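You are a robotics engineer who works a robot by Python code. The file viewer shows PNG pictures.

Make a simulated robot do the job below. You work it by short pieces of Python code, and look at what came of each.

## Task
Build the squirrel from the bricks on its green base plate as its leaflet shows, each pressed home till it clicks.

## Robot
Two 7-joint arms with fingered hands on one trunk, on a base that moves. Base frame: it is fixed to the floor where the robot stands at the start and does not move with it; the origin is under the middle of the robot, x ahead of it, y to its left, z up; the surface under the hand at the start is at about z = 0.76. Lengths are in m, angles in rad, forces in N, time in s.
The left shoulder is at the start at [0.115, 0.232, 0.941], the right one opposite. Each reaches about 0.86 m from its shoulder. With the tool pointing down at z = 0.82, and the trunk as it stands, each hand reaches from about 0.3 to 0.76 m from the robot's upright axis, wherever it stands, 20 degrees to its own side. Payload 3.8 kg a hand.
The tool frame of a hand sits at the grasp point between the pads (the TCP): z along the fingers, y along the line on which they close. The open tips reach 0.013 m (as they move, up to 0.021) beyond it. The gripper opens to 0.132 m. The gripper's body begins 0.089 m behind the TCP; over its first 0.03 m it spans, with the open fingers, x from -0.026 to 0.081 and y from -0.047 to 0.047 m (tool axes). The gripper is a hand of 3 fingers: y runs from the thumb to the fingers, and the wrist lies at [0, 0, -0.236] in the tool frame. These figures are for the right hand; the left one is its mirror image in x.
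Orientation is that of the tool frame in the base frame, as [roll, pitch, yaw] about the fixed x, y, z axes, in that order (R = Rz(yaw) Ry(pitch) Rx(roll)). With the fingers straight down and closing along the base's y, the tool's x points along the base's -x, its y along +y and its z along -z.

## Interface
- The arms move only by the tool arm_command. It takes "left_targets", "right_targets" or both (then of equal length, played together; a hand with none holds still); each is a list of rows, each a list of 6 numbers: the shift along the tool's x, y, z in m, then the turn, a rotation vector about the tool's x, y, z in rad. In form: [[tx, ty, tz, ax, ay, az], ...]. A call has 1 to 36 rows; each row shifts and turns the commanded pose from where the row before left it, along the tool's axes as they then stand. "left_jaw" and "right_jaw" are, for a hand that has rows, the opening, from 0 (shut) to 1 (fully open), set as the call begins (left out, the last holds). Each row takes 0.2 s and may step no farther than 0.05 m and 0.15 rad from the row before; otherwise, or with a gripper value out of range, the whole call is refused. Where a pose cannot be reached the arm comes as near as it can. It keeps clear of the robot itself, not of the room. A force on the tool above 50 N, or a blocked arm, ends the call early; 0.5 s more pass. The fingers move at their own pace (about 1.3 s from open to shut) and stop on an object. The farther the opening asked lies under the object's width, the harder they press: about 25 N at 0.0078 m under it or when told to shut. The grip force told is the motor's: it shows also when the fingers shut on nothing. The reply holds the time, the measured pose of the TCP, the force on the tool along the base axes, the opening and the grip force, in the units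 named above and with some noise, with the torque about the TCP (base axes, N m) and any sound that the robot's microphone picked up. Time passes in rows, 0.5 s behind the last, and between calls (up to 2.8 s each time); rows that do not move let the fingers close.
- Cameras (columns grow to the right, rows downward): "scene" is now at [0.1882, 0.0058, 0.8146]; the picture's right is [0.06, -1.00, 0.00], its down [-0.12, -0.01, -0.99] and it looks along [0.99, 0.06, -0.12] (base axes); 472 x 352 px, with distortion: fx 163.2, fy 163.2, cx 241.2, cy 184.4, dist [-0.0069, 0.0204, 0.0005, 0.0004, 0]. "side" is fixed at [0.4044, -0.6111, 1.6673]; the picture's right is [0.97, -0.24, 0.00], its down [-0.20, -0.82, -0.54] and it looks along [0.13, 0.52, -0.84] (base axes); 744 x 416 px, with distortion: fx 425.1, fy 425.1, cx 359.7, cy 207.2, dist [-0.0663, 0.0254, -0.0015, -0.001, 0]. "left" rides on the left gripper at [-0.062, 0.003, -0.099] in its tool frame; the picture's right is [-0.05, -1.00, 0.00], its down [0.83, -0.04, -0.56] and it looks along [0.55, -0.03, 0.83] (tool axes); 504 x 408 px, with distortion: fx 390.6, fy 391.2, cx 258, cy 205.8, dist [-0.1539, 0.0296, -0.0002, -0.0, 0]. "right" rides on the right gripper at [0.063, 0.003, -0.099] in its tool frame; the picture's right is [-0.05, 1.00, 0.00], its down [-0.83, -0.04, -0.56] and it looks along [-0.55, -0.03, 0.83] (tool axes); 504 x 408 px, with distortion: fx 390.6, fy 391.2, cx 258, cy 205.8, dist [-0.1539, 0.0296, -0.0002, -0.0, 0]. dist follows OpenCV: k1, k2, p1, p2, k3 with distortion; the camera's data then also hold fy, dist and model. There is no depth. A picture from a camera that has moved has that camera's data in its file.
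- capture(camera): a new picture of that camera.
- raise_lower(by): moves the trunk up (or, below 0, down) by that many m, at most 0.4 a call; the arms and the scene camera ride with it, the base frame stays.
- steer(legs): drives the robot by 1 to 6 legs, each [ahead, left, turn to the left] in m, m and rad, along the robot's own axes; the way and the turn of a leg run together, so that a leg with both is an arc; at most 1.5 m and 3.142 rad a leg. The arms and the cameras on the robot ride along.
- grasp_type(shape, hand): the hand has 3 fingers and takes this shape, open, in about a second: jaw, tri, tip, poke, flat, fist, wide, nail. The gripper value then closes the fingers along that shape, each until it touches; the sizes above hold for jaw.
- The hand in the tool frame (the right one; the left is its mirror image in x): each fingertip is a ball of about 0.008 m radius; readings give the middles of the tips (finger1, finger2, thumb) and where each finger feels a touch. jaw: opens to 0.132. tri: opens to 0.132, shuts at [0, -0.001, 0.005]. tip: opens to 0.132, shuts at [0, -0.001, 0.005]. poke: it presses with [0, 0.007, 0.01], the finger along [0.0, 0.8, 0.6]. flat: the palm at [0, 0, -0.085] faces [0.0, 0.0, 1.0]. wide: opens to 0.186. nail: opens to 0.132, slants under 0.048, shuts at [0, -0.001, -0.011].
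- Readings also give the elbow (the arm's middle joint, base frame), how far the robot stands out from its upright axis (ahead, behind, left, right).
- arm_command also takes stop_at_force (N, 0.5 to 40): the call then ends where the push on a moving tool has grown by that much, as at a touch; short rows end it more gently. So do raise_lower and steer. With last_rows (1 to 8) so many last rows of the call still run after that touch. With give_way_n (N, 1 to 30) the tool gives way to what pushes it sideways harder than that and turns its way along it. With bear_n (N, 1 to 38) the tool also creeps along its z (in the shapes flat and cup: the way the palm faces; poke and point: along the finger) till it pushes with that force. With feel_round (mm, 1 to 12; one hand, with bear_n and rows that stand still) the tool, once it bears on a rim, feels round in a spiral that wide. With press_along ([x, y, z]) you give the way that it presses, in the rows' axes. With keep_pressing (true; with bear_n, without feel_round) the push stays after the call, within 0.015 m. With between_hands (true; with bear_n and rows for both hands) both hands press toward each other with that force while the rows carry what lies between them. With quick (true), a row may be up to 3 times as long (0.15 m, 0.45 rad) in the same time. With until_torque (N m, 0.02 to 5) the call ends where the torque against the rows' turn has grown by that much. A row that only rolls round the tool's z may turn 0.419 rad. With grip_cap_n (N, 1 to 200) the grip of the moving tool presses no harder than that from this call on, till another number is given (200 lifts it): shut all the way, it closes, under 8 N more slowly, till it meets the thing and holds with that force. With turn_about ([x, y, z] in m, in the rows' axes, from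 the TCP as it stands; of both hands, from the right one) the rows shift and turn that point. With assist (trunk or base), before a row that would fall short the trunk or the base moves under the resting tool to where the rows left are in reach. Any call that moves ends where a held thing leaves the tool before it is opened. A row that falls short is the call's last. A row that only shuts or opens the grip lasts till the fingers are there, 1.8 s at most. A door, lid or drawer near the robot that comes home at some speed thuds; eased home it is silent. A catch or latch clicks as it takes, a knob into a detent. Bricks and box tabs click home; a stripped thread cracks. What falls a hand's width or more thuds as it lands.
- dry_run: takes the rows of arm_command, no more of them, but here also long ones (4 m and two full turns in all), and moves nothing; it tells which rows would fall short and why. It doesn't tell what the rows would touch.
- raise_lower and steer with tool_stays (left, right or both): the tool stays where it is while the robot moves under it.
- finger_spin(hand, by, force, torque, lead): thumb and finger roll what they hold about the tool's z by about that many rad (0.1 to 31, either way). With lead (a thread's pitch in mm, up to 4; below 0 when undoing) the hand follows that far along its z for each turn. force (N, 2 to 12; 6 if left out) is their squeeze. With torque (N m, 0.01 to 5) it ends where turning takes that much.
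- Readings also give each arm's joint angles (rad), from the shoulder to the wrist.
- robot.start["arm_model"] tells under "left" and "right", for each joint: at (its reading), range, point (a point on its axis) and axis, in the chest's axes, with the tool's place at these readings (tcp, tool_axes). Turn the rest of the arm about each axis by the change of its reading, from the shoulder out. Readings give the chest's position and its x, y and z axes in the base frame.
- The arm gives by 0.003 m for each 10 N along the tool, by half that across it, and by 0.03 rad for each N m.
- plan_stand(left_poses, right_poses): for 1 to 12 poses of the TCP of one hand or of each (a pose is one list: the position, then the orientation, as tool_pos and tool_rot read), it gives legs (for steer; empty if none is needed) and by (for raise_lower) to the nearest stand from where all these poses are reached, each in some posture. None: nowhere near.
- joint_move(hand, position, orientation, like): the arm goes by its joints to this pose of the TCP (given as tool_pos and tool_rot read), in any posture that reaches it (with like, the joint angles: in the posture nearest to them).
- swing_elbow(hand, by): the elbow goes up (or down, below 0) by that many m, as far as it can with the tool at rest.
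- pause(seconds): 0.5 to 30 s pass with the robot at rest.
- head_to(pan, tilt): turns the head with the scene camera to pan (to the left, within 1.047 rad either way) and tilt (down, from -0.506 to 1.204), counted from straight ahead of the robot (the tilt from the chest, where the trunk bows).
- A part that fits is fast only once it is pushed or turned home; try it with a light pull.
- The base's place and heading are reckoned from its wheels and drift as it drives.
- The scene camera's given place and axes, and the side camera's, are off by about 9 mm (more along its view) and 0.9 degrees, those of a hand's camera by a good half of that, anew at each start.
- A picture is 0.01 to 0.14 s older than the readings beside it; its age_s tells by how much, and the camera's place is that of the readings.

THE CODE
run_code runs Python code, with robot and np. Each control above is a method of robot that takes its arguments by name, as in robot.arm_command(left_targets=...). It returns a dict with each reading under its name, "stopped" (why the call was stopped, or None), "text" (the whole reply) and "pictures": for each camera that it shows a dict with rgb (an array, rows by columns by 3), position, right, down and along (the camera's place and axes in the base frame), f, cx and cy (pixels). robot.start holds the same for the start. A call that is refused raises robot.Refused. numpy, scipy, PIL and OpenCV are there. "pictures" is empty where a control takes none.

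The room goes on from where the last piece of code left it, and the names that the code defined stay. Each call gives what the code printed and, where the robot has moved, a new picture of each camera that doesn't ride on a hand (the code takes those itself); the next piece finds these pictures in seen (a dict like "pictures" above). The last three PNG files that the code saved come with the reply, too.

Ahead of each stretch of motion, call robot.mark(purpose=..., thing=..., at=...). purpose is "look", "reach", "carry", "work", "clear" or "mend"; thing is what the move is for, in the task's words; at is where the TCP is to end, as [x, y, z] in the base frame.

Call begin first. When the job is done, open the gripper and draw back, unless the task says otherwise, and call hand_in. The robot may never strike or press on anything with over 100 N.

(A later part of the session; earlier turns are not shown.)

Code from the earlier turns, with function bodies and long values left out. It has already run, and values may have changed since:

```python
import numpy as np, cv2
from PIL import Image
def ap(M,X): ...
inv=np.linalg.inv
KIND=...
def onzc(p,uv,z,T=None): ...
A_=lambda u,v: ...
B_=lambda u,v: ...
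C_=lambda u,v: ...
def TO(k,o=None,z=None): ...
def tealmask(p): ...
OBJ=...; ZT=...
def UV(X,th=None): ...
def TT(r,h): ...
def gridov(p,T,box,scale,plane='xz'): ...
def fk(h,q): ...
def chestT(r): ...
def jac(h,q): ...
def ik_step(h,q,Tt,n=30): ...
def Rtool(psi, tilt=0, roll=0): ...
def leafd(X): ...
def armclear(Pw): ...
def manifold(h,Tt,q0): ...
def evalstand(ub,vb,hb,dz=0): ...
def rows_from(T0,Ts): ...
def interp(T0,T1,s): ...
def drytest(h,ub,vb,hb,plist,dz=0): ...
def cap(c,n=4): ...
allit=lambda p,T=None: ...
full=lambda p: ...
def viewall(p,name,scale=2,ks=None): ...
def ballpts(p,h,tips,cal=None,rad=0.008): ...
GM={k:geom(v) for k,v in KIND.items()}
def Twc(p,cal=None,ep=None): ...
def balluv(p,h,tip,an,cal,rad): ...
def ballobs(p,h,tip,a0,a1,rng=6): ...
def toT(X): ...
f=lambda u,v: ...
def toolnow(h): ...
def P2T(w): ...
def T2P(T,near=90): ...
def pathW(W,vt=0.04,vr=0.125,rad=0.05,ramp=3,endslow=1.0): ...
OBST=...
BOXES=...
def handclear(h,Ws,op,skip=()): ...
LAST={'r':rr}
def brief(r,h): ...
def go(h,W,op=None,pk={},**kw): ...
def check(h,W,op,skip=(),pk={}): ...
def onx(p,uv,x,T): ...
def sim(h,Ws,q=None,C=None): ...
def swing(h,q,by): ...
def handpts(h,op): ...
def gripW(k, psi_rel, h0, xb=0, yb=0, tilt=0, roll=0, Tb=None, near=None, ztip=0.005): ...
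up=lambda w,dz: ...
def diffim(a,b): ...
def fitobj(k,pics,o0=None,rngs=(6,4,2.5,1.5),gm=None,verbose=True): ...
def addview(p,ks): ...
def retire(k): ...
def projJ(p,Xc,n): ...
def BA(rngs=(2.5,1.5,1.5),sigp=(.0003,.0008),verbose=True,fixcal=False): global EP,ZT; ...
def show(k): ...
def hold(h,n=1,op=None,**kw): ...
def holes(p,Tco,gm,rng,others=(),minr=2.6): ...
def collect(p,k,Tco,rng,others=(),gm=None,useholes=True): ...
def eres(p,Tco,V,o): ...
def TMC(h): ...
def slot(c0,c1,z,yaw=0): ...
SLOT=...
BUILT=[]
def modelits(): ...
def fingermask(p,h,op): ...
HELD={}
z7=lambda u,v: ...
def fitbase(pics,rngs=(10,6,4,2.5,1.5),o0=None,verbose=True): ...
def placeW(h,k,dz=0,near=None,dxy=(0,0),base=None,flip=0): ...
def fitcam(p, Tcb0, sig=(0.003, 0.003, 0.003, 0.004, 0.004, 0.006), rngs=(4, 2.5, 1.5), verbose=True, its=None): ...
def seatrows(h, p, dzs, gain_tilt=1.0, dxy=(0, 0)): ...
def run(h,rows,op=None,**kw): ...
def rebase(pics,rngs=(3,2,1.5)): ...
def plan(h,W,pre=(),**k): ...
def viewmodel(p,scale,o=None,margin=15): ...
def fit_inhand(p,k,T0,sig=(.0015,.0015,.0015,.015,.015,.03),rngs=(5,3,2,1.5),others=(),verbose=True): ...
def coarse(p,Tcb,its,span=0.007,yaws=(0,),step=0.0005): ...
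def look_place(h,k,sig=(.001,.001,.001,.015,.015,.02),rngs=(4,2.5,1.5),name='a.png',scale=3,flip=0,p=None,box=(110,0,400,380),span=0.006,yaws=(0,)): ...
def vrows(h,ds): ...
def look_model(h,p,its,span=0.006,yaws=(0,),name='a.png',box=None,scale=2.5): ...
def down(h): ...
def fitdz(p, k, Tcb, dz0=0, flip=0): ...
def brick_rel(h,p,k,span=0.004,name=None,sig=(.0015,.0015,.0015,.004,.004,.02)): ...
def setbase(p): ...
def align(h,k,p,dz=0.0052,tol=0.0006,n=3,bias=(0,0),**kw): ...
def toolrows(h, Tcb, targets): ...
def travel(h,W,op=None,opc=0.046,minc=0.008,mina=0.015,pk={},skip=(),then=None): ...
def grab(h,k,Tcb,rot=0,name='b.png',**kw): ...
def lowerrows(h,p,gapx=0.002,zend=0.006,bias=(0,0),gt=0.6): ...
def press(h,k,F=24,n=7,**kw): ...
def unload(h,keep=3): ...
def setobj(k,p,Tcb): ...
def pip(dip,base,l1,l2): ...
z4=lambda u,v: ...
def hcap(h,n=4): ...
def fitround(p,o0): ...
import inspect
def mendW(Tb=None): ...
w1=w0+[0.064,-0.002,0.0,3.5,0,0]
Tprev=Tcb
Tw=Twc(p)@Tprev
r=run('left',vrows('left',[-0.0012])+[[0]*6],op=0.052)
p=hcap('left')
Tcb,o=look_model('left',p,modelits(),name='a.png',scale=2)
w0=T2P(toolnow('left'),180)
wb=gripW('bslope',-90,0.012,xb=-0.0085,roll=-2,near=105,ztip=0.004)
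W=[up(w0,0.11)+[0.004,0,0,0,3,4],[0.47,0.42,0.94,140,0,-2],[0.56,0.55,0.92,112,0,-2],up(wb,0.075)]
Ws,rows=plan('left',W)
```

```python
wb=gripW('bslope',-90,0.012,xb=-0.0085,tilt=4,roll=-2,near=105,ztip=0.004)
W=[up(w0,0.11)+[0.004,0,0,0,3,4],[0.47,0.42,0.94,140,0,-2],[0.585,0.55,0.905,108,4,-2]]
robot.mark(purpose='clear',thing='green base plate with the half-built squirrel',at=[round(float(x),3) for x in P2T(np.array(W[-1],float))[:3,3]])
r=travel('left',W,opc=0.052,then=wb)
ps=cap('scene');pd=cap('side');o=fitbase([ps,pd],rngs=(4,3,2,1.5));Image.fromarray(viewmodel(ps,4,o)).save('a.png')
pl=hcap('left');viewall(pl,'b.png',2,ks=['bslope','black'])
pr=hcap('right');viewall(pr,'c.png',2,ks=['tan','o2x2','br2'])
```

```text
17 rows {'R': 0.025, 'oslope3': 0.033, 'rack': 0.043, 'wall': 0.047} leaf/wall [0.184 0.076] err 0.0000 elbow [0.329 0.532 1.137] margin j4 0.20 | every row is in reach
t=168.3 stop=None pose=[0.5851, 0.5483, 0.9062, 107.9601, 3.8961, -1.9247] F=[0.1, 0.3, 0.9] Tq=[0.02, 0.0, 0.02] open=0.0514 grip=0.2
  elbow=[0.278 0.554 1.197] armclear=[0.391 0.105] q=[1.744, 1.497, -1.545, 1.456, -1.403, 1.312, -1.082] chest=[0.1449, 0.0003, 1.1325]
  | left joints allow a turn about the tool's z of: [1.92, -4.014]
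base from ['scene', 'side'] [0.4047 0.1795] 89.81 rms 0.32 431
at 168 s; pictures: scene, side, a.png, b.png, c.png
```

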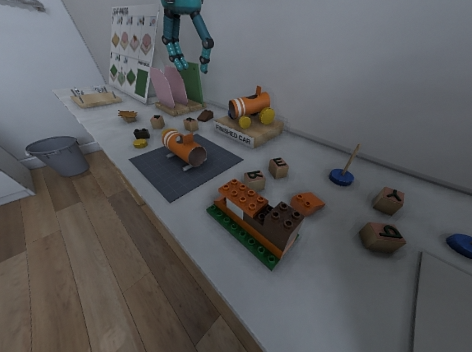

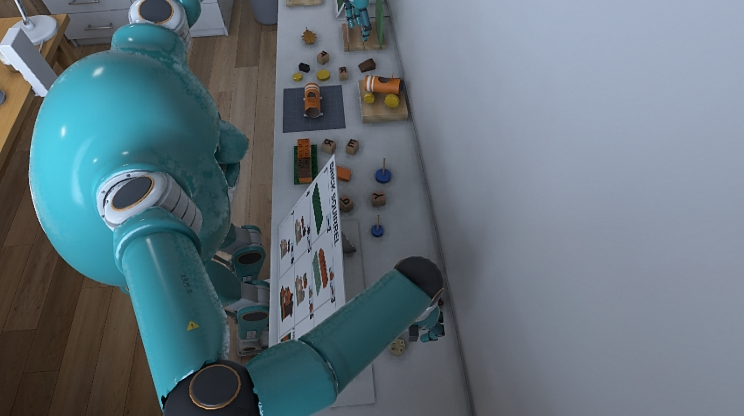

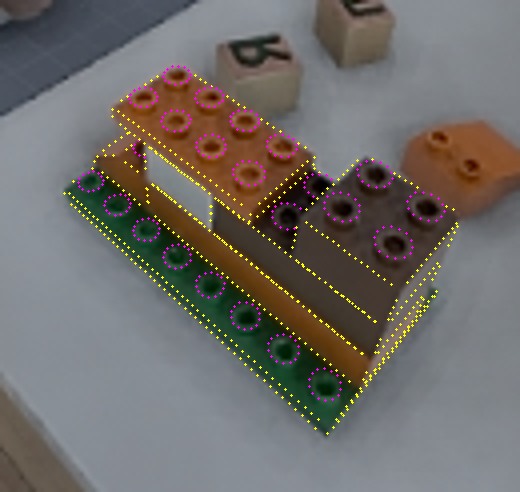

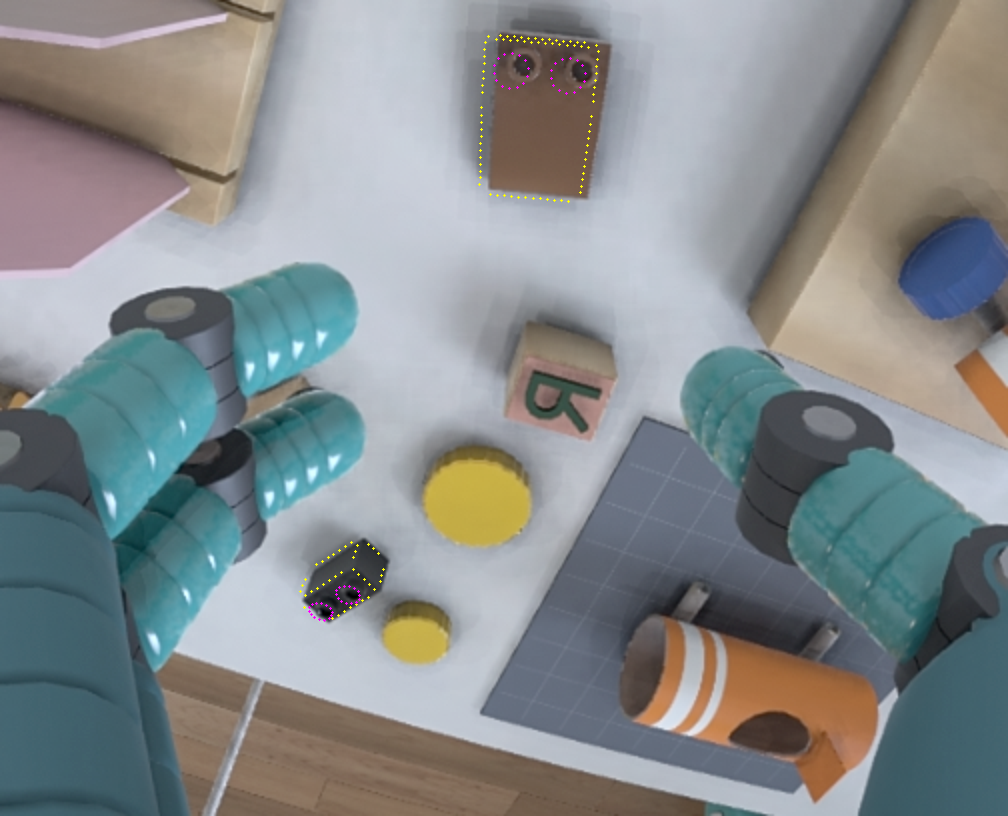

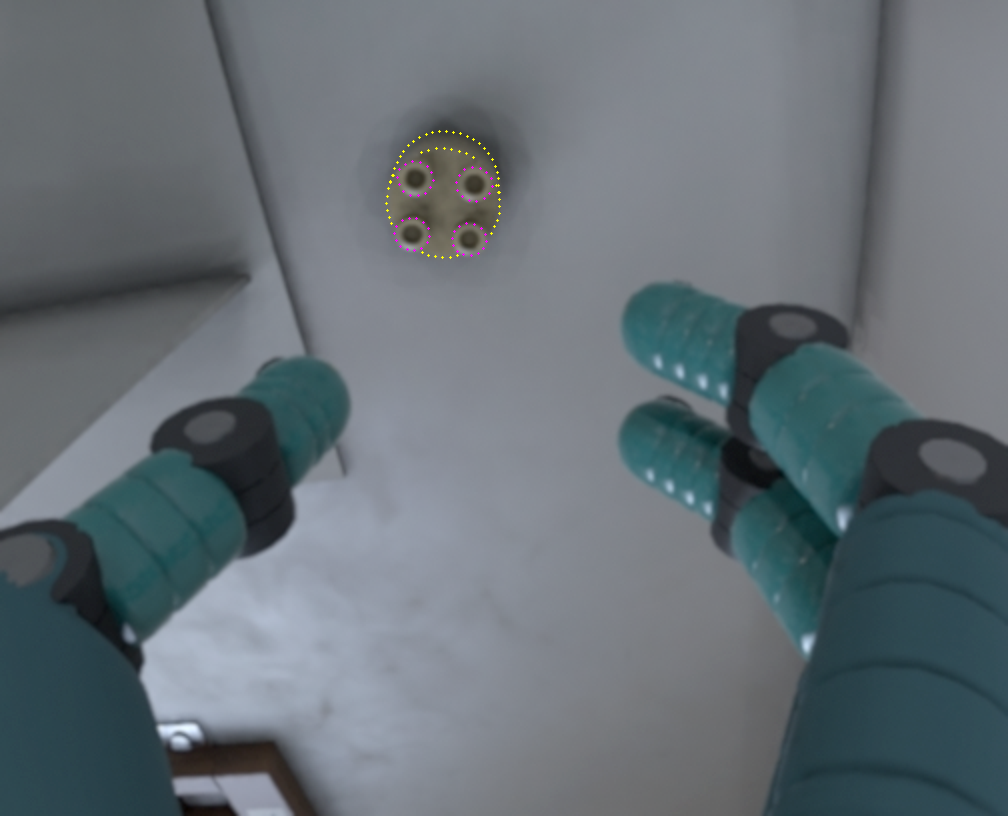

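```python
retire('base');OBJ['base']=(o+OBJ['base'])/2
wt=gripW('tan',0,0.0128,xb=-0.0016,roll=-2,near=0,ztip=0.004);print(wt.round(4))
Ws,rows=plan('right',[up(wt,0.035),wt]);print(handclear('right',Ws,0.046,skip=('tan',)),sim('right',Ws)[1]);print(robot.dry_run(right_targets=rows)['text'][:300])
```

```text
[  0.5824  -0.3228   0.777  -14.2856  -0.      -2.    ]
{'strut2': 0.012, 'leaflet': 0.05, 'wall': 0.062, 'br2': 0.07} leaf/wall [0.016 0.09 ] err 0.0000 elbow [ 0.403 -0.464  1.212] margin j3 0.38
every row is in reach
right fingertips at the last pose, as now bent (base frame): [[0.558, -0.412, 0.775], [0.549, -0.434, 0.775], [0.496, -0.398, 0.774]]
at 168 s; pictures: scene, side
```

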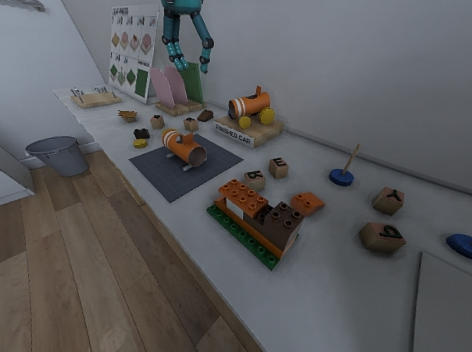

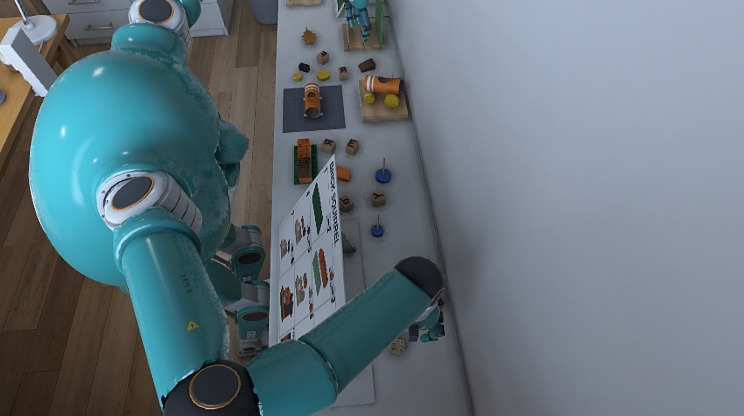

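```python
wt=gripW('tan',0,0.013,xb=-0.0016,roll=-1,near=0,ztip=0.004)
robot.mark(purpose='reach',thing='tan round brick',at=[round(float(x),3) for x in P2T(wt)[:3,3]])
r=travel('right',[up(wt,0.026)],skip=('tan',),then=wt,minc=0.006)
p=hcap('right');OBJ['tan']=fitround(p,OBJ['tan']);show('tan');Tcb=brick_rel('right',p,'tan',name='a.png');setobj('tan',p,Tcb);print((Twc(p)@Tcb)[2,3])
```

```text
5 rows {'strut2': 0.017, 'leaflet': 0.054, 'wall': 0.062, 'br2': 0.076} leaf/wall [0.019 0.09 ] err 0.0000 elbow [ 0.405 -0.462  1.212] margin j3 0.39 | every row is in reach
t=169.6 stop=None pose=[0.5831, -0.3243, 0.8049, -14.377, 0.1146, -0.8361] F=[0.8, 0.4, -0.3] Tq=[-0.01, -0.02, -0.02] open=0.0462 grip=0.0
  elbow=[ 0.392 -0.468  1.217] armclear=[0.032 0.097] q=[1.943, 1.66, -2.122, 1.984, 1.6, -0.918, 1.051] chest=[0.1449, 0.0002, 1.1325]
  | right joints allow a turn about the tool's z of: [1.92, -4.014]
tan [ 0.5845 -0.3233] -14.45
cam fit [-0.  -0.4  0.2  0.5  0.2  1.2] rms 0.1 135 sd [ 0.58  0.59  0.98  3.82  3.65 10.59]
tips in brick [[29.3, 11.5, 38.8], [30.1, -12.8, 39.1], [-33.1, -0.8, 39.0]]
tan [ 0.5845 -0.3235] -14.5
0.7597663230109621
at 170 s; pictures: scene, side, a.png
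```

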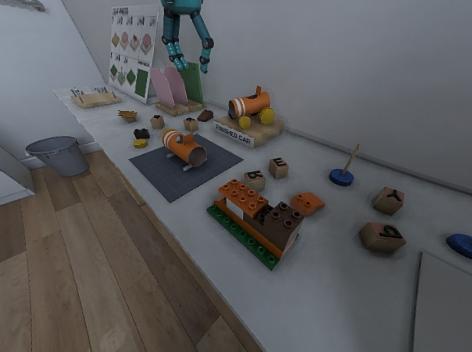

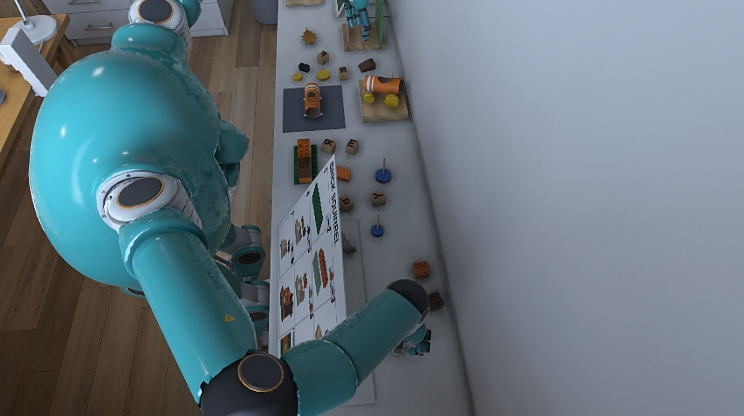

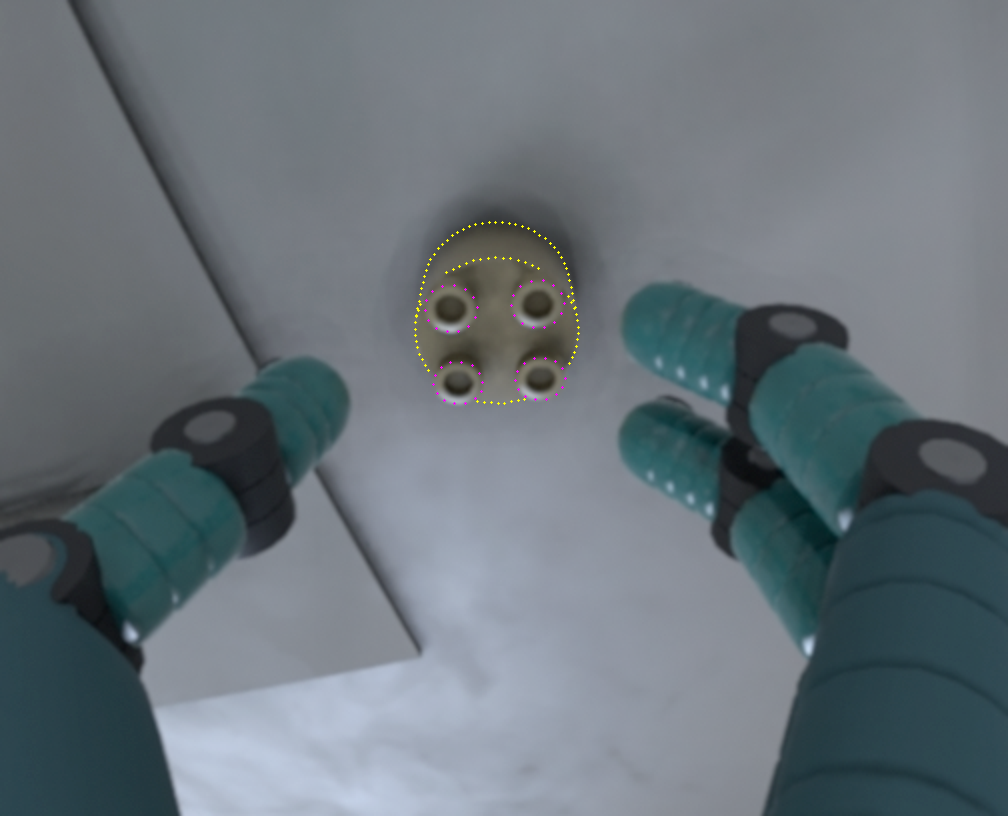

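```python
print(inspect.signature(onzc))
for uv in [(40,5),(125,170),(210,326)]:
    print(toT(onzc(p,uv,ZT)).round(4))
wt=gripW('tan',0,0.013,xb=-0.0016,roll=-1,near=0,ztip=0.004);print(toT(ap(P2T(wt),np.array(LAST['r']['right_fingertips']))[2]).round(4))
```

```text
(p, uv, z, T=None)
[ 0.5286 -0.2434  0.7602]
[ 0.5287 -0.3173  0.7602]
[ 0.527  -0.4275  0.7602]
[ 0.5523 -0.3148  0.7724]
at 170 s; pictures: none, as the robot has not moved
```

```python
r=travel('right',[wt],skip=('tan',),minc=0.006)
p=hcap('right');Tcb=brick_rel('right',p,'tan',name='a.png')
tips=ap(inv(TMC('right')@Tcb),LAST['r']['right_fingertips'])
if 0.0105<tips[:,2].mean()<0.0152 and abs(tips[:,1].mean())<0.002:
    p=grab('right','tan',Tcb,rot=np.pi/2)
    print(T2P(TO('base')@SLOT['tan']@inv(TMC('right')@HELD['right']),0).round(3))
```

```text
3 rows {'strut2': 0.014, 'leaflet': 0.054, 'br2': 0.07, 'wall': 0.073} leaf/wall [0.019 0.098] err 0.0000 elbow [ 0.404 -0.464  1.21 ] margin j3 0.42 | every row is in reach
t=170.7 stop=None pose=[0.5814, -0.322, 0.7778, -14.3197, 0.0, -0.9507] F=[0.1, 0.7, -0.5] Tq=[0.0, -0.05, 0.02] open=0.0462 grip=0.0
  elbow=[ 0.406 -0.465  1.21 ] armclear=[0.019 0.098] q=[1.881, 1.611, -2.129, 1.96, 1.567, -0.85, 1.08] chest=[0.1447, 0.0002, 1.1325]
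  | right joints allow a turn about the tool's z of: [1.92, -4.014]
cam fit [-0.4 -0.2 -1.1  0.4  0.6  0.6] rms 0.16 142 sd [0.52 0.5  0.91 3.77 3.83 9.64]
tips in brick [[27.5, 13.1, 13.0], [28.2, -11.2, 13.3], [-34.9, 0.8, 13.1]]
t=172.2 stop=None pose=[0.5815, -0.3218, 0.778, -14.3197, 0.0, -0.9507] F=[0.1, -0.4, -0.1] Tq=[0.01, 0.02, -0.01] open=0.0251 grip=17.9
  elbow=[ 0.406 -0.465  1.21 ] armclear=[0.019 0.098] q=[1.881, 1.611, -2.129, 1.96, 1.567, -0.85, 1.08] chest=[0.1448, 0.0003, 1.1325]
  | left_mean force: [0.08, 0.12, -0.08]
  | right_mean force: [0.18, -0.02, 0.27]
  | right_touch: [[0.0076, 0.0146, 0.0052], [-0.0092, 0.0145, 0.0044], [-0.0005, -0.0148, 0.0043]]
  | right joints allow a turn about the tool's z of: [1.92, -4.014]
in hand tan shift mm [-0.06  0.76  0.11] turn deg [ 0.03  0.38 -1.25] rms 0.16 134
tips in brick [[12.7, -19.3, 13.2], [-11.1, -20.6, 13.2], [0.0, 20.2, 14.5]]
[ 0.406  0.212  0.829  1.145 -0.318 -1.011]
at 172 s; pictures: scene, side, a.png, b.png
```

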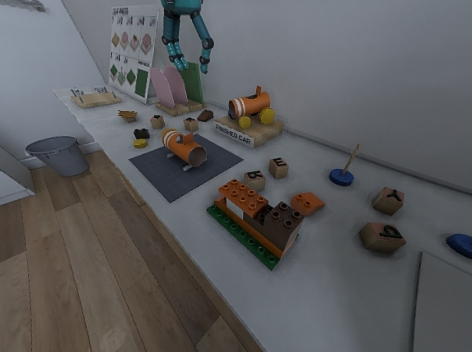

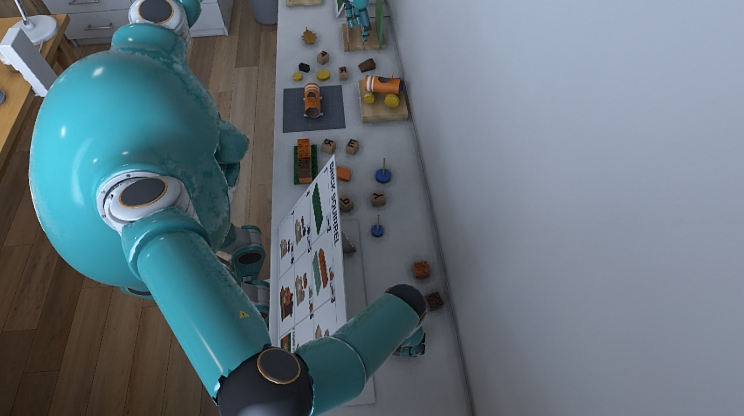

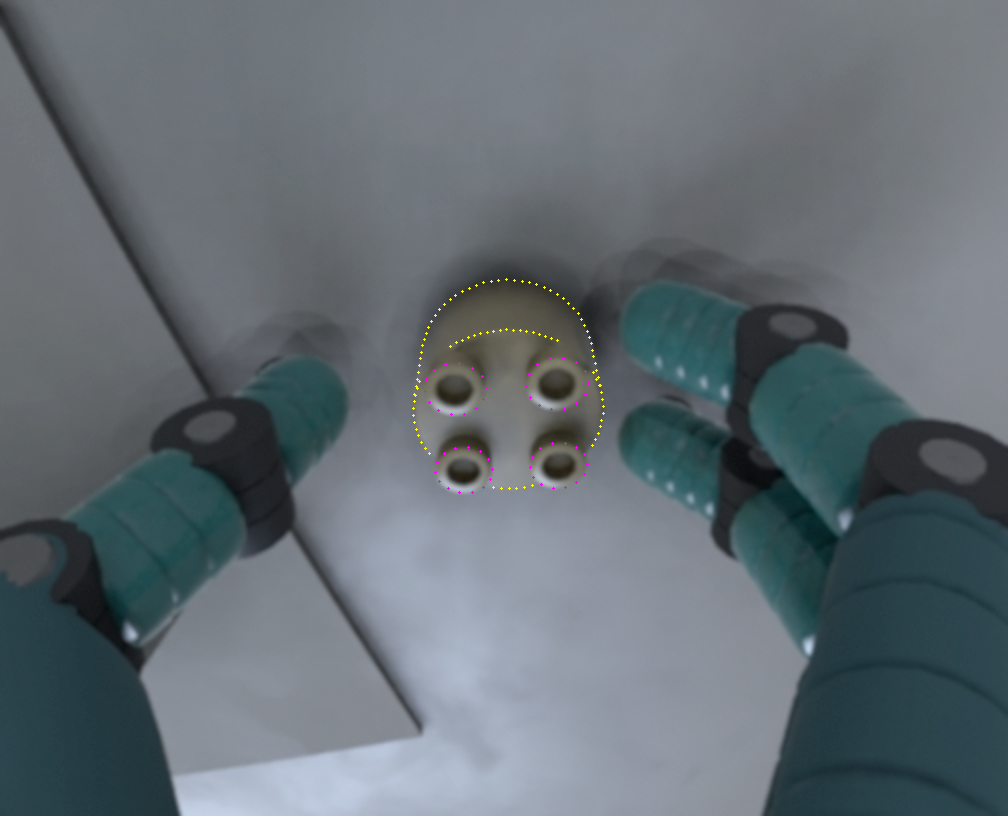

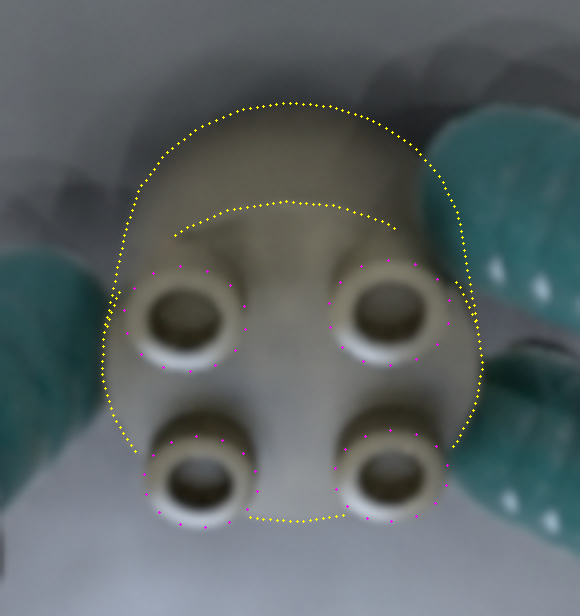

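```python
h='right';k='tan';w0=T2P(toolnow(h),0);wp=placeW(h,k,near=0)
robot.mark(purpose='carry',thing='tan round brick',at=[round(float(x),3) for x in P2T(wp)[:3,3]])
W=[[0.605,-0.315,0.89,-10,0,-1],[0.615,-0.2,0.895,-4,0,-1],[0.61,0.10,0.895,0,0,-1],[0.46,0.19,0.895,1,0,-1],up(wp,0.06),up(wp,0.022)]
r=travel(h,W,opc=0.026,pk=dict(pre=(0.006,),endslow=1.3),then=wp)
p=look_place(h,k,box=(60,0,440,408),scale=2.5);setbase(p)
```

```text
24 rows {'strut2': 0.016, 'stick1': 0.044, 'wall': 0.046, 'stick2': 0.046} leaf/wall [0.021 0.067] err 0.0000 elbow [ 0.488 -0.03   1.221] margin j3 0.44 | every row is in reach
t=177.3 stop=None pose=[0.4063, 0.2132, 0.8531, 1.0356, -0.4584, -0.8934] F=[-0.5, 0.8, -0.5] Tq=[0.01, 0.01, -0.02] open=0.0237 grip=17.2
  elbow=[ 0.491 -0.038  1.228] armclear=[0.123 0.176] q=[2.251, 0.188, -1.735, 1.695, 1.806, -1.061, 2.012] chest=[0.1446, 0.0003, 1.133]
  | right_touch: [[0.0077, 0.0151, 0.0045], [-0.0099, 0.0145, 0.0047], [-0.0009, -0.0149, 0.0039]]
  | right joints allow a turn about the tool's z of: [1.047, -5.061]
in hand tan shift mm [ 0.27 -0.92  0.7 ] turn deg [ 0.69 -1.21 -0.18] rms 0.23 142
coarse [-0.5  1.5  0. ]
cam fit [-0.8  0.4 -0.9  1.7  4.1  0.5] rms 0.33 577 sd [0.47 0.44 0.25 2.2  2.37 1.35]
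OFF SEAT mm [ 1.51 -2.81 24.13] deg [ 0.9  -1.25 -0.41]
base [0.4042 0.1796] 89.82
at 177 s; pictures: scene, side, a.png
```

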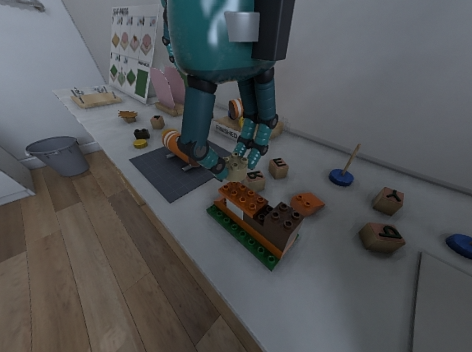

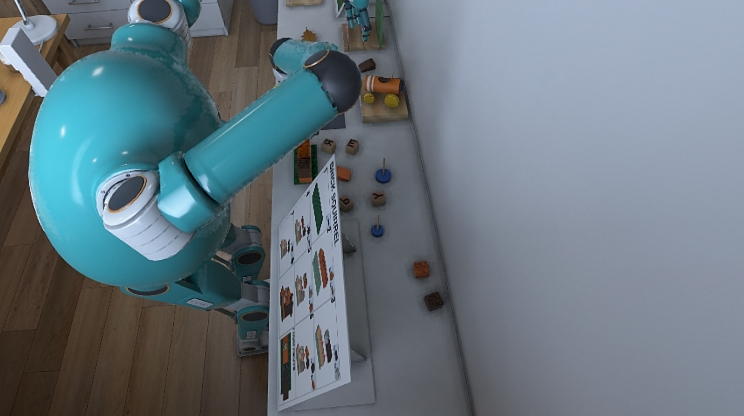

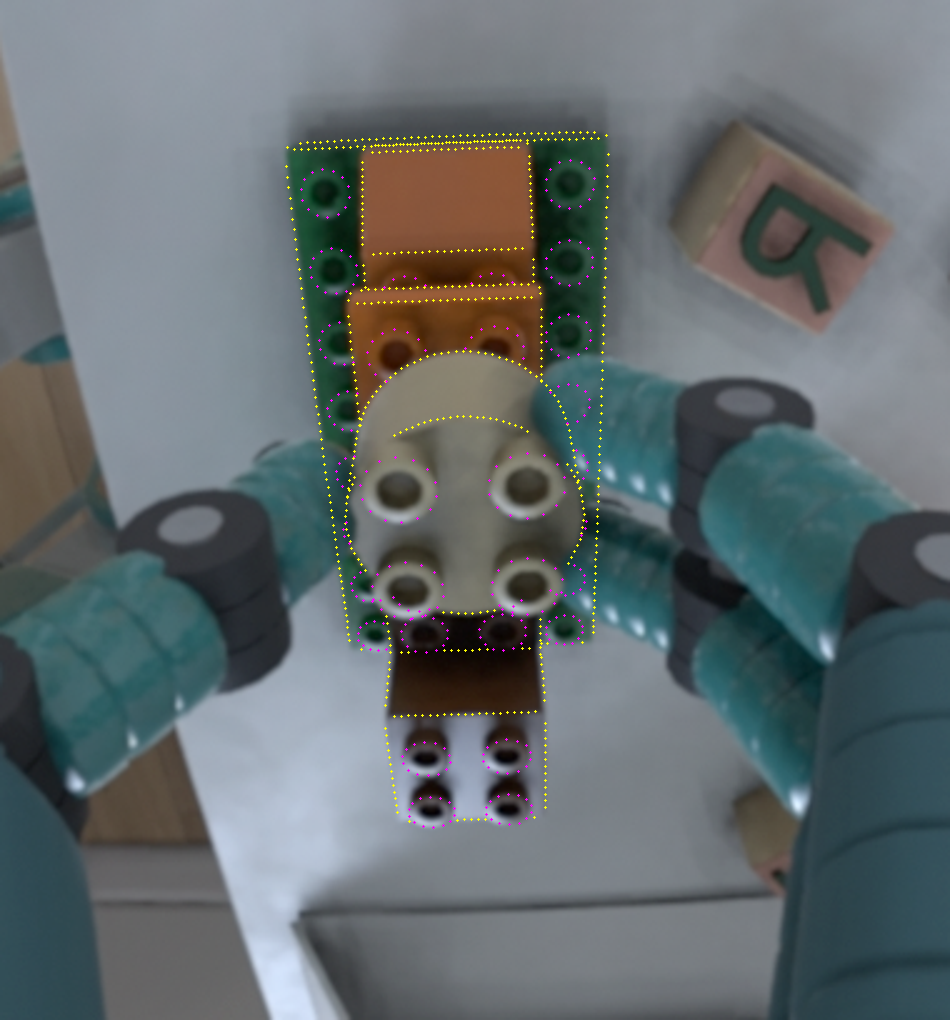

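```python
rows=lowerrows(h,p,gapx=0.0,zend=0.0062);r=run(h,rows)
p=look_place(h,k,box=(60,0,440,408),scale=2.5,span=0.003)
ps=cap('scene');Tc=inv(Twc(ps))@TO('base');Image.fromarray(ps['rgb'][130:280,190:320].astype(np.uint8)).resize((780,900),Image.BICUBIC).save('b.png')
```

```text
t=178.8 stop=None pose=[0.4058, 0.2113, 0.8345, 1.494, 0.1146, -1.4091] F=[0.2, -0.4, -0.2] Tq=[-0.04, -0.03, 0.01] open=0.0237 grip=17.6
  elbow=[ 0.486 -0.029  1.223] armclear=[0.116 0.179] q=[2.25, 0.157, -1.777, 1.681, 1.792, -1.031, 2.016] chest=[0.145, 0.0003, 1.1322]
  | right_touch: [[0.0076, 0.0142, 0.0052], [-0.0093, 0.0145, 0.0045], [-0.0012, -0.0142, 0.0035]]
  | right joints allow a turn about the tool's z of: [1.047, -5.061]
in hand tan shift mm [-0.05 -0.05 -0.09] turn deg [ 0.01 -0.31 -0.02] rms 0.21 150
coarse [-1.   0.5  0. ]
cam fit [-0.7  0.6 -2.2  2.5  3.6  3.8] rms 0.34 630 sd [0.47 0.36 0.2  1.97 2.6  1.16]
OFF SEAT mm [ 0.76 -2.81  4.52] deg [ 0.43 -0.98  0.08]
at 179 s; pictures: scene, side, a.png, b.png
```

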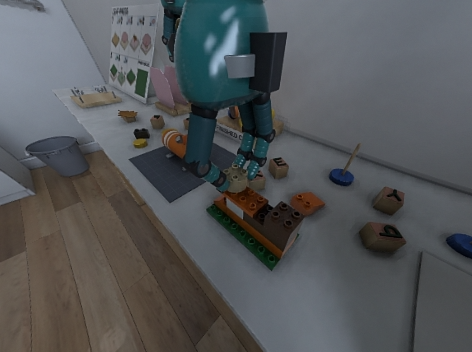

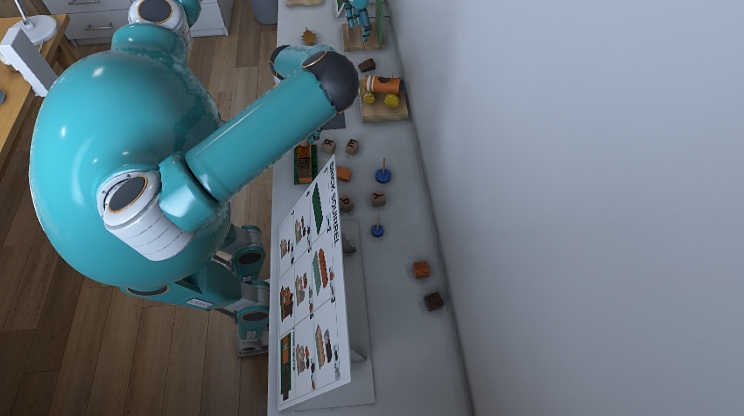

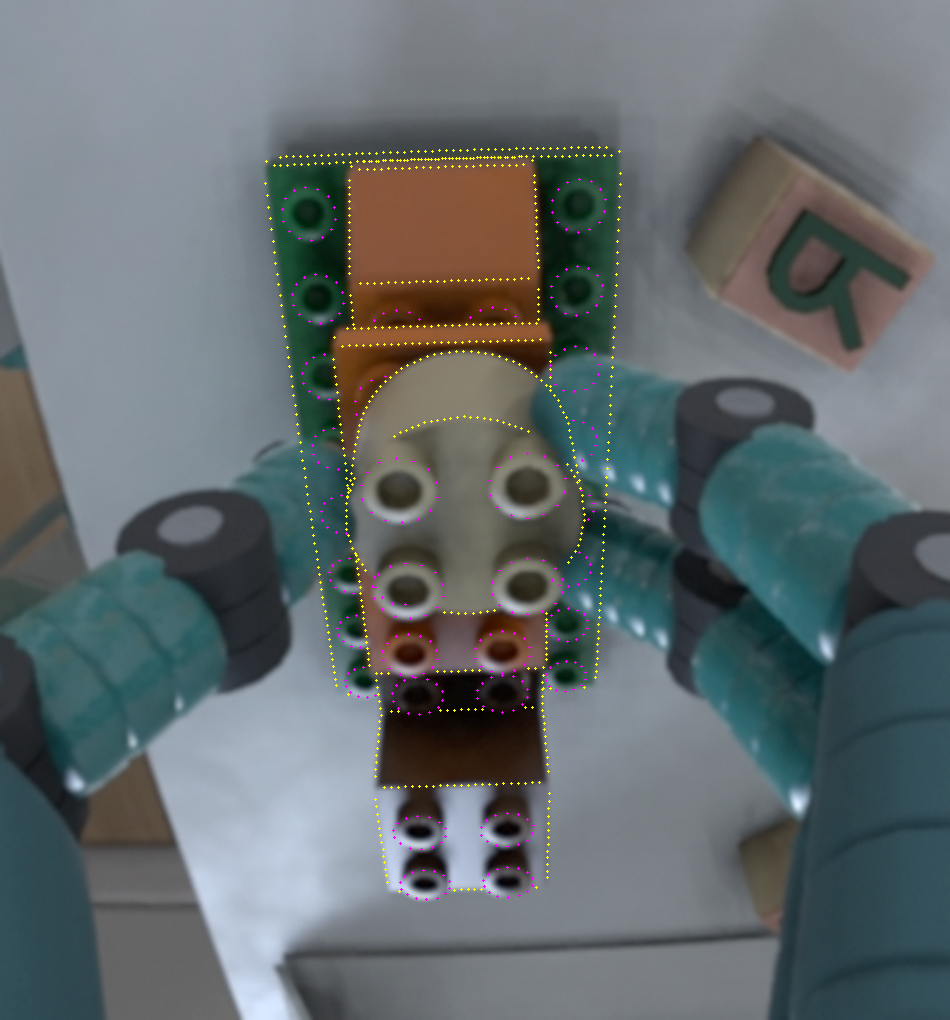

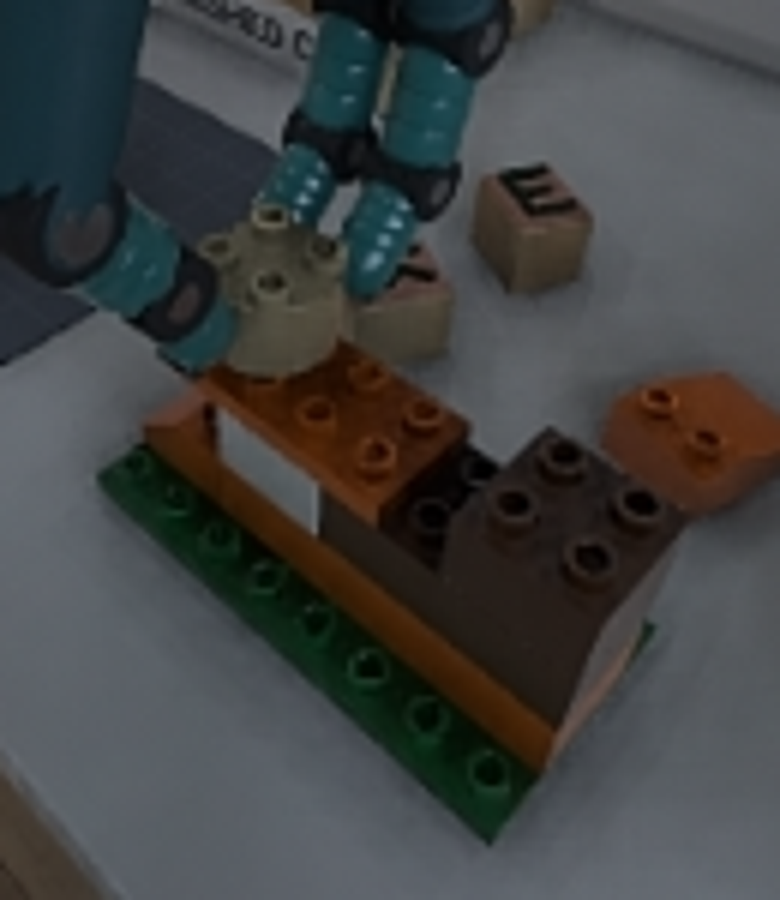

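```python
p,ok=align(h,k,p,dz=0.0056,tol=0.0009,n=1,box=(60,0,440,408),scale=2.5);print(ok)
```

```text
F [1.3, -0.1, -0.1] None
in hand tan shift mm [-0.11  0.2  -0.11] turn deg [-0.16  0.14 -0.2 ] rms 0.22 158
coarse [0. 1. 0.]
cam fit [-0.4  0.3 -0.2  1.1  3.8  2.1] rms 0.32 609 sd [0.51 0.35 0.2  1.96 2.8  1.19]
OFF SEAT mm [-0.23 -0.43  5.45] deg [-0.1  -0.49 -0.59]
True
at 179 s; pictures: scene, side, a.png
```

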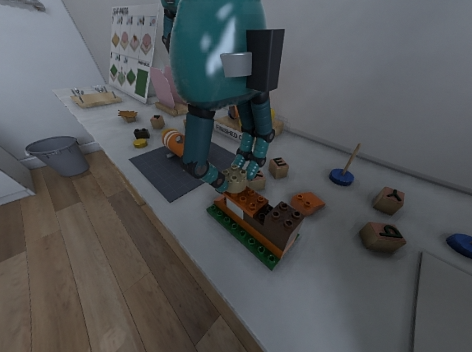

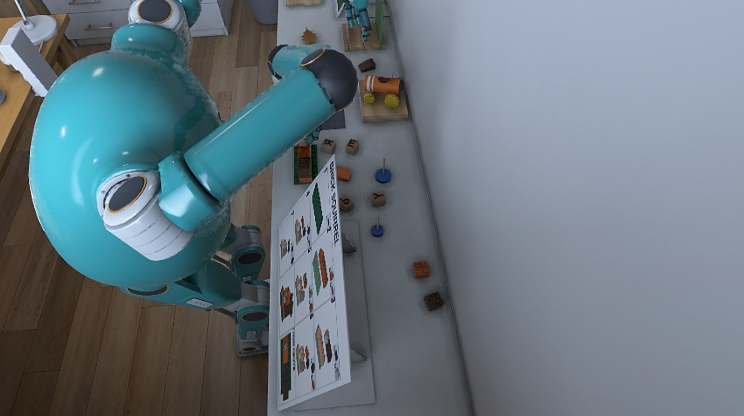

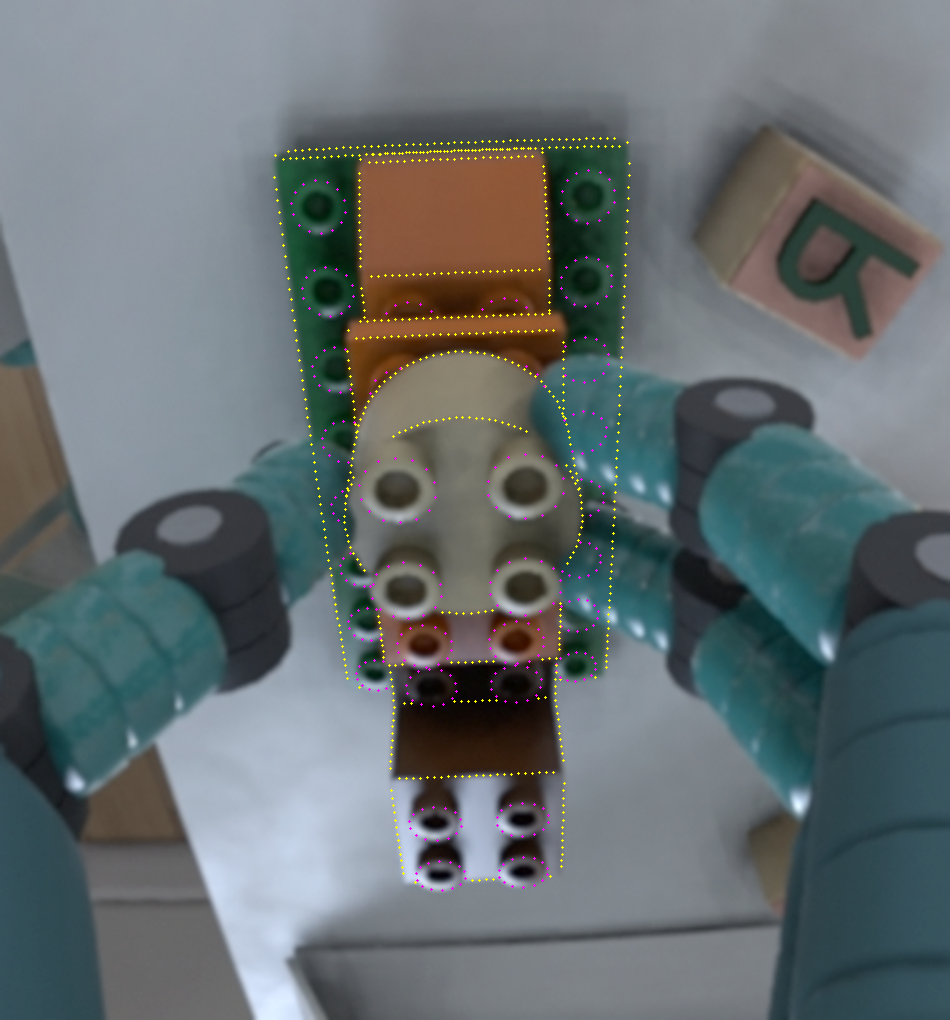

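```python
robot.mark(purpose='work',thing='tan round brick',at=[round(float(x),3) for x in P2T(wp)[:3,3]])
r,p=press(h,k,F=23,box=(60,0,440,408),scale=2.5)
ps=cap('scene');Image.fromarray(ps['rgb'][130:280,190:320].astype(np.uint8)).resize((780,900),Image.BICUBIC).save('b.png')
```

```text
t=181.0 stop=None pose=[0.4034, 0.2122, 0.8271, 0.921, 0.2292, -1.982] F=[-2.0, -2.9, 21.6] Tq=[-0.07, -0.06, -0.06] open=0.0268 grip=25.7
  elbow=[ 0.486 -0.027  1.215] armclear=[0.113 0.18 ] q=[2.241, 0.14, -1.787, 1.677, 1.773, -1.026, 2.044] chest=[0.1446, -0.0004, 1.1325]
  | left_mean force: [0.16, 0.3, 0.01]
  | right_mean force: [-0.82, -1.75, 14.3]
  | right_touch: [[0.0085, 0.0145, 0.0036], [-0.0089, 0.0153, 0.0039], [-0.0014, -0.0134, 0.0029]]
  | right joints allow a turn about the tool's z of: [1.571, -5.061]
  | heard: click
in hand tan shift mm [-0.5  -0.47  2.14] turn deg [0.84 0.87 0.27] rms 0.26 155
coarse [-1.  0.  0.]
cam fit [-0.5 -0.5  0.3 -1.3  3.2  1.9] rms 0.34 649 sd [0.46 0.32 0.18 1.86 2.62 1.08]
OFF SEAT mm [-0.31  0.14 -0.77] deg [ 0.62 -0.01 -0.43]
tips in brick [[13.4, -16.8, 11.0], [-10.8, -19.1, 12.0], [0.4, 20.8, 12.1]]
at 181 s; pictures: scene, side, a.png, b.png
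```

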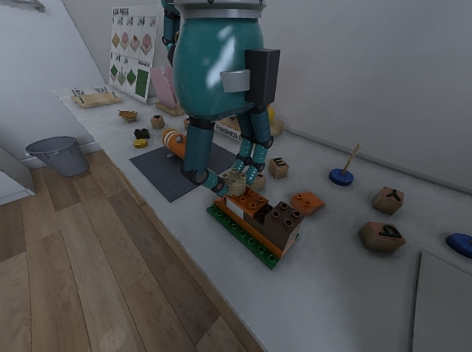

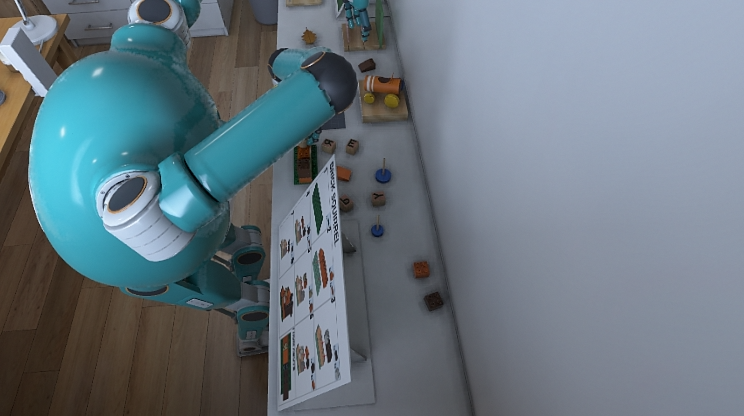

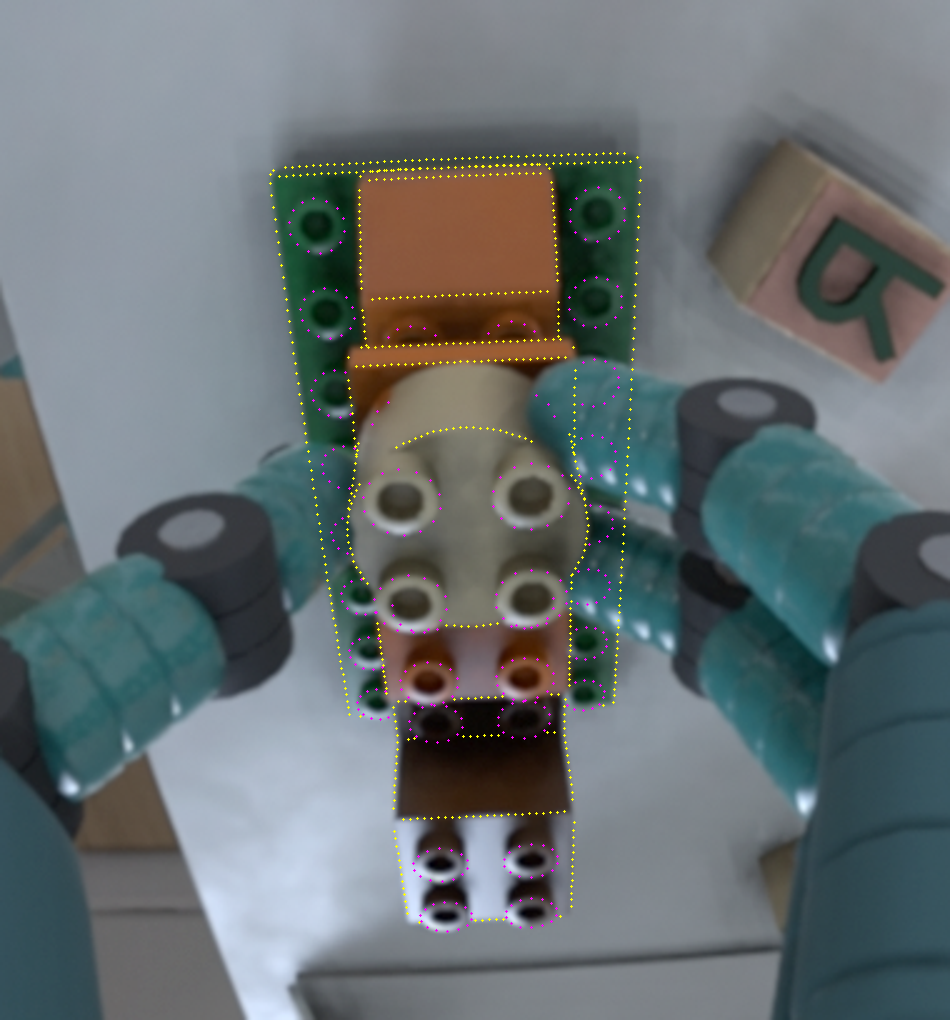

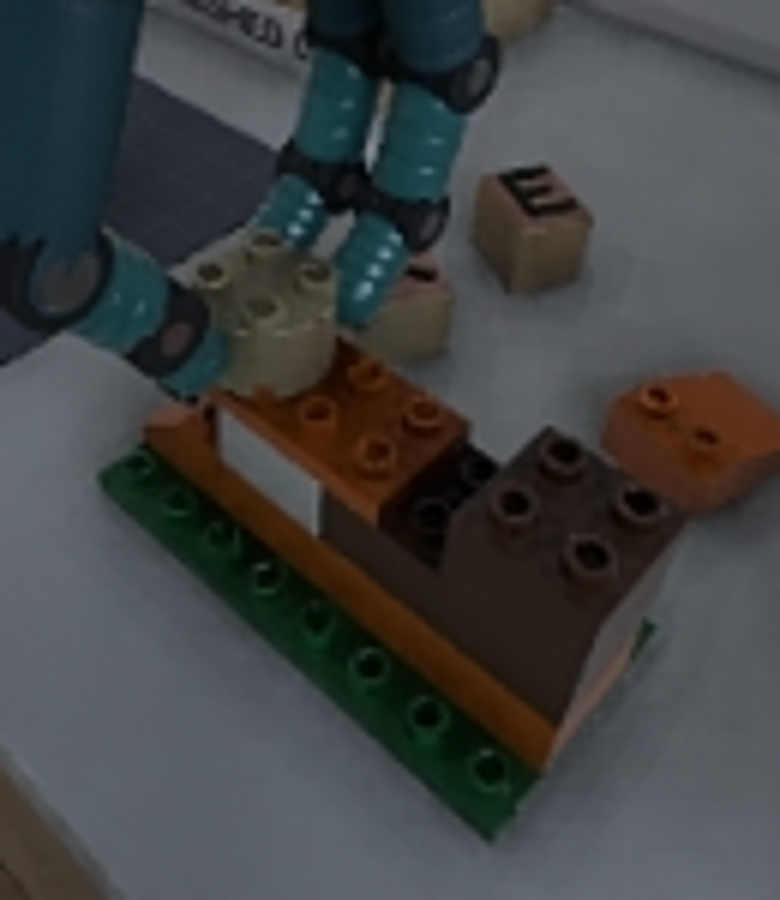

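```python
BUILT.append('tan');setbase(p);unload(h);r=hold(h,1,op=0.046)
p=hcap(h);Tcb,o=look_model(h,p,modelits(),name='a.png',scale=2);print((ap(inv(TMC(h)@Tcb),r[h+'_fingertips'])*1000).round(1).tolist())
show('o2x2');show('br2');k='o2x2'
pd=cap('side');viewall(pd,'b.png',2,ks=['o2x2','br2','oslope3'])
wg=gripW(k,90,0.013,tilt=3,roll=-2,near=90,ztip=0.004);print(wg.round(4))
w0=T2P(toolnow(h),0)
W=[up(w0,0.075),[0.48,0.17,0.905,15,0,-1],[0.60,0.10,0.90,45,0,-1],[0.625,-0.08,0.895,82,2,-2],up(wg,0.085)+[-0.006,0,0,0,0,0],up(wg,0.035)]
Ws,rows=plan(h,W);print(len(rows),handclear(h,Ws,0.046,skip=(k,)),sim(h,list(Ws)+[wg])[1],handclear(h,[wg],0.046,skip=(k,)))
```

```text
base [0.4043 0.1787] 89.84
t=181.7 stop=None pose=[0.4029, 0.2127, 0.8282, 1.0356, 0.4011, -1.8674] F=[-1.5, -0.4, 9.7] Tq=[-0.01, -0.07, -0.02] open=0.0267 grip=25.3
  elbow=[ 0.487 -0.03   1.216] armclear=[0.114 0.18 ] q=[2.243, 0.14, -1.784, 1.679, 1.775, -1.03, 2.046] chest=[0.145, 0.0, 1.1323]
  | right_touch: [[0.0084, 0.0142, 0.0041], [-0.0092, 0.0145, 0.0041], [-0.0006, -0.0134, 0.0027]]
  | right joints allow a turn about the tool's z of: [1.571, -5.061]
t=183.3 stop=None pose=[0.4029, 0.2126, 0.8283, 1.0929, 0.5157, -1.8101] F=[0.4, 0.4, -0.4] Tq=[0.01, 0.0, 0.0] open=0.0456 grip=0.0
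  elbow=[ 0.487 -0.03   1.216] armclear=[0.113 0.179] q=[2.241, 0.14, -1.782, 1.679, 1.775, -1.031, 2.042] chest=[0.1454, -0.0004, 1.1323]
  | left_mean force: [-0.07, -0.23, -0.15]
  | right_mean force: [0.39, 0.25, 0.62]
  | right joints allow a turn about the tool's z of: [1.571, -5.061]
coarse [1.  0.5 0. ]
cam fit [ 0.   0.5 -1.6  2.6  1.  -0.2] rms 0.33 943 sd [0.2  0.23 0.16 1.38 1.17 1.01]
base [0.404  0.1806] 89.88
[[45.1, -30.1, 62.5], [21.7, -30.9, 62.2], [32.1, 32.5, 61.9]]
o2x2 [ 0.6628 -0.1567] 2.87
br2 [ 0.6774 -0.2337] 13.81
[ 0.6626 -0.1568  0.7772 92.8684  3.     -2.    ]
20 {'wall': 0.016, 'br2': 0.029, 'R': 0.033, 'leaflet': 0.037} leaf/wall [0.065 0.026] err 0.0000 elbow [ 0.499 -0.374  1.165] margin j2 0.55 {'br2': 0.009, 'wall': 0.016, 'strut1': 0.07, 'top2': 0.081}
at 183 s; pictures: scene, side, a.png, b.png
```

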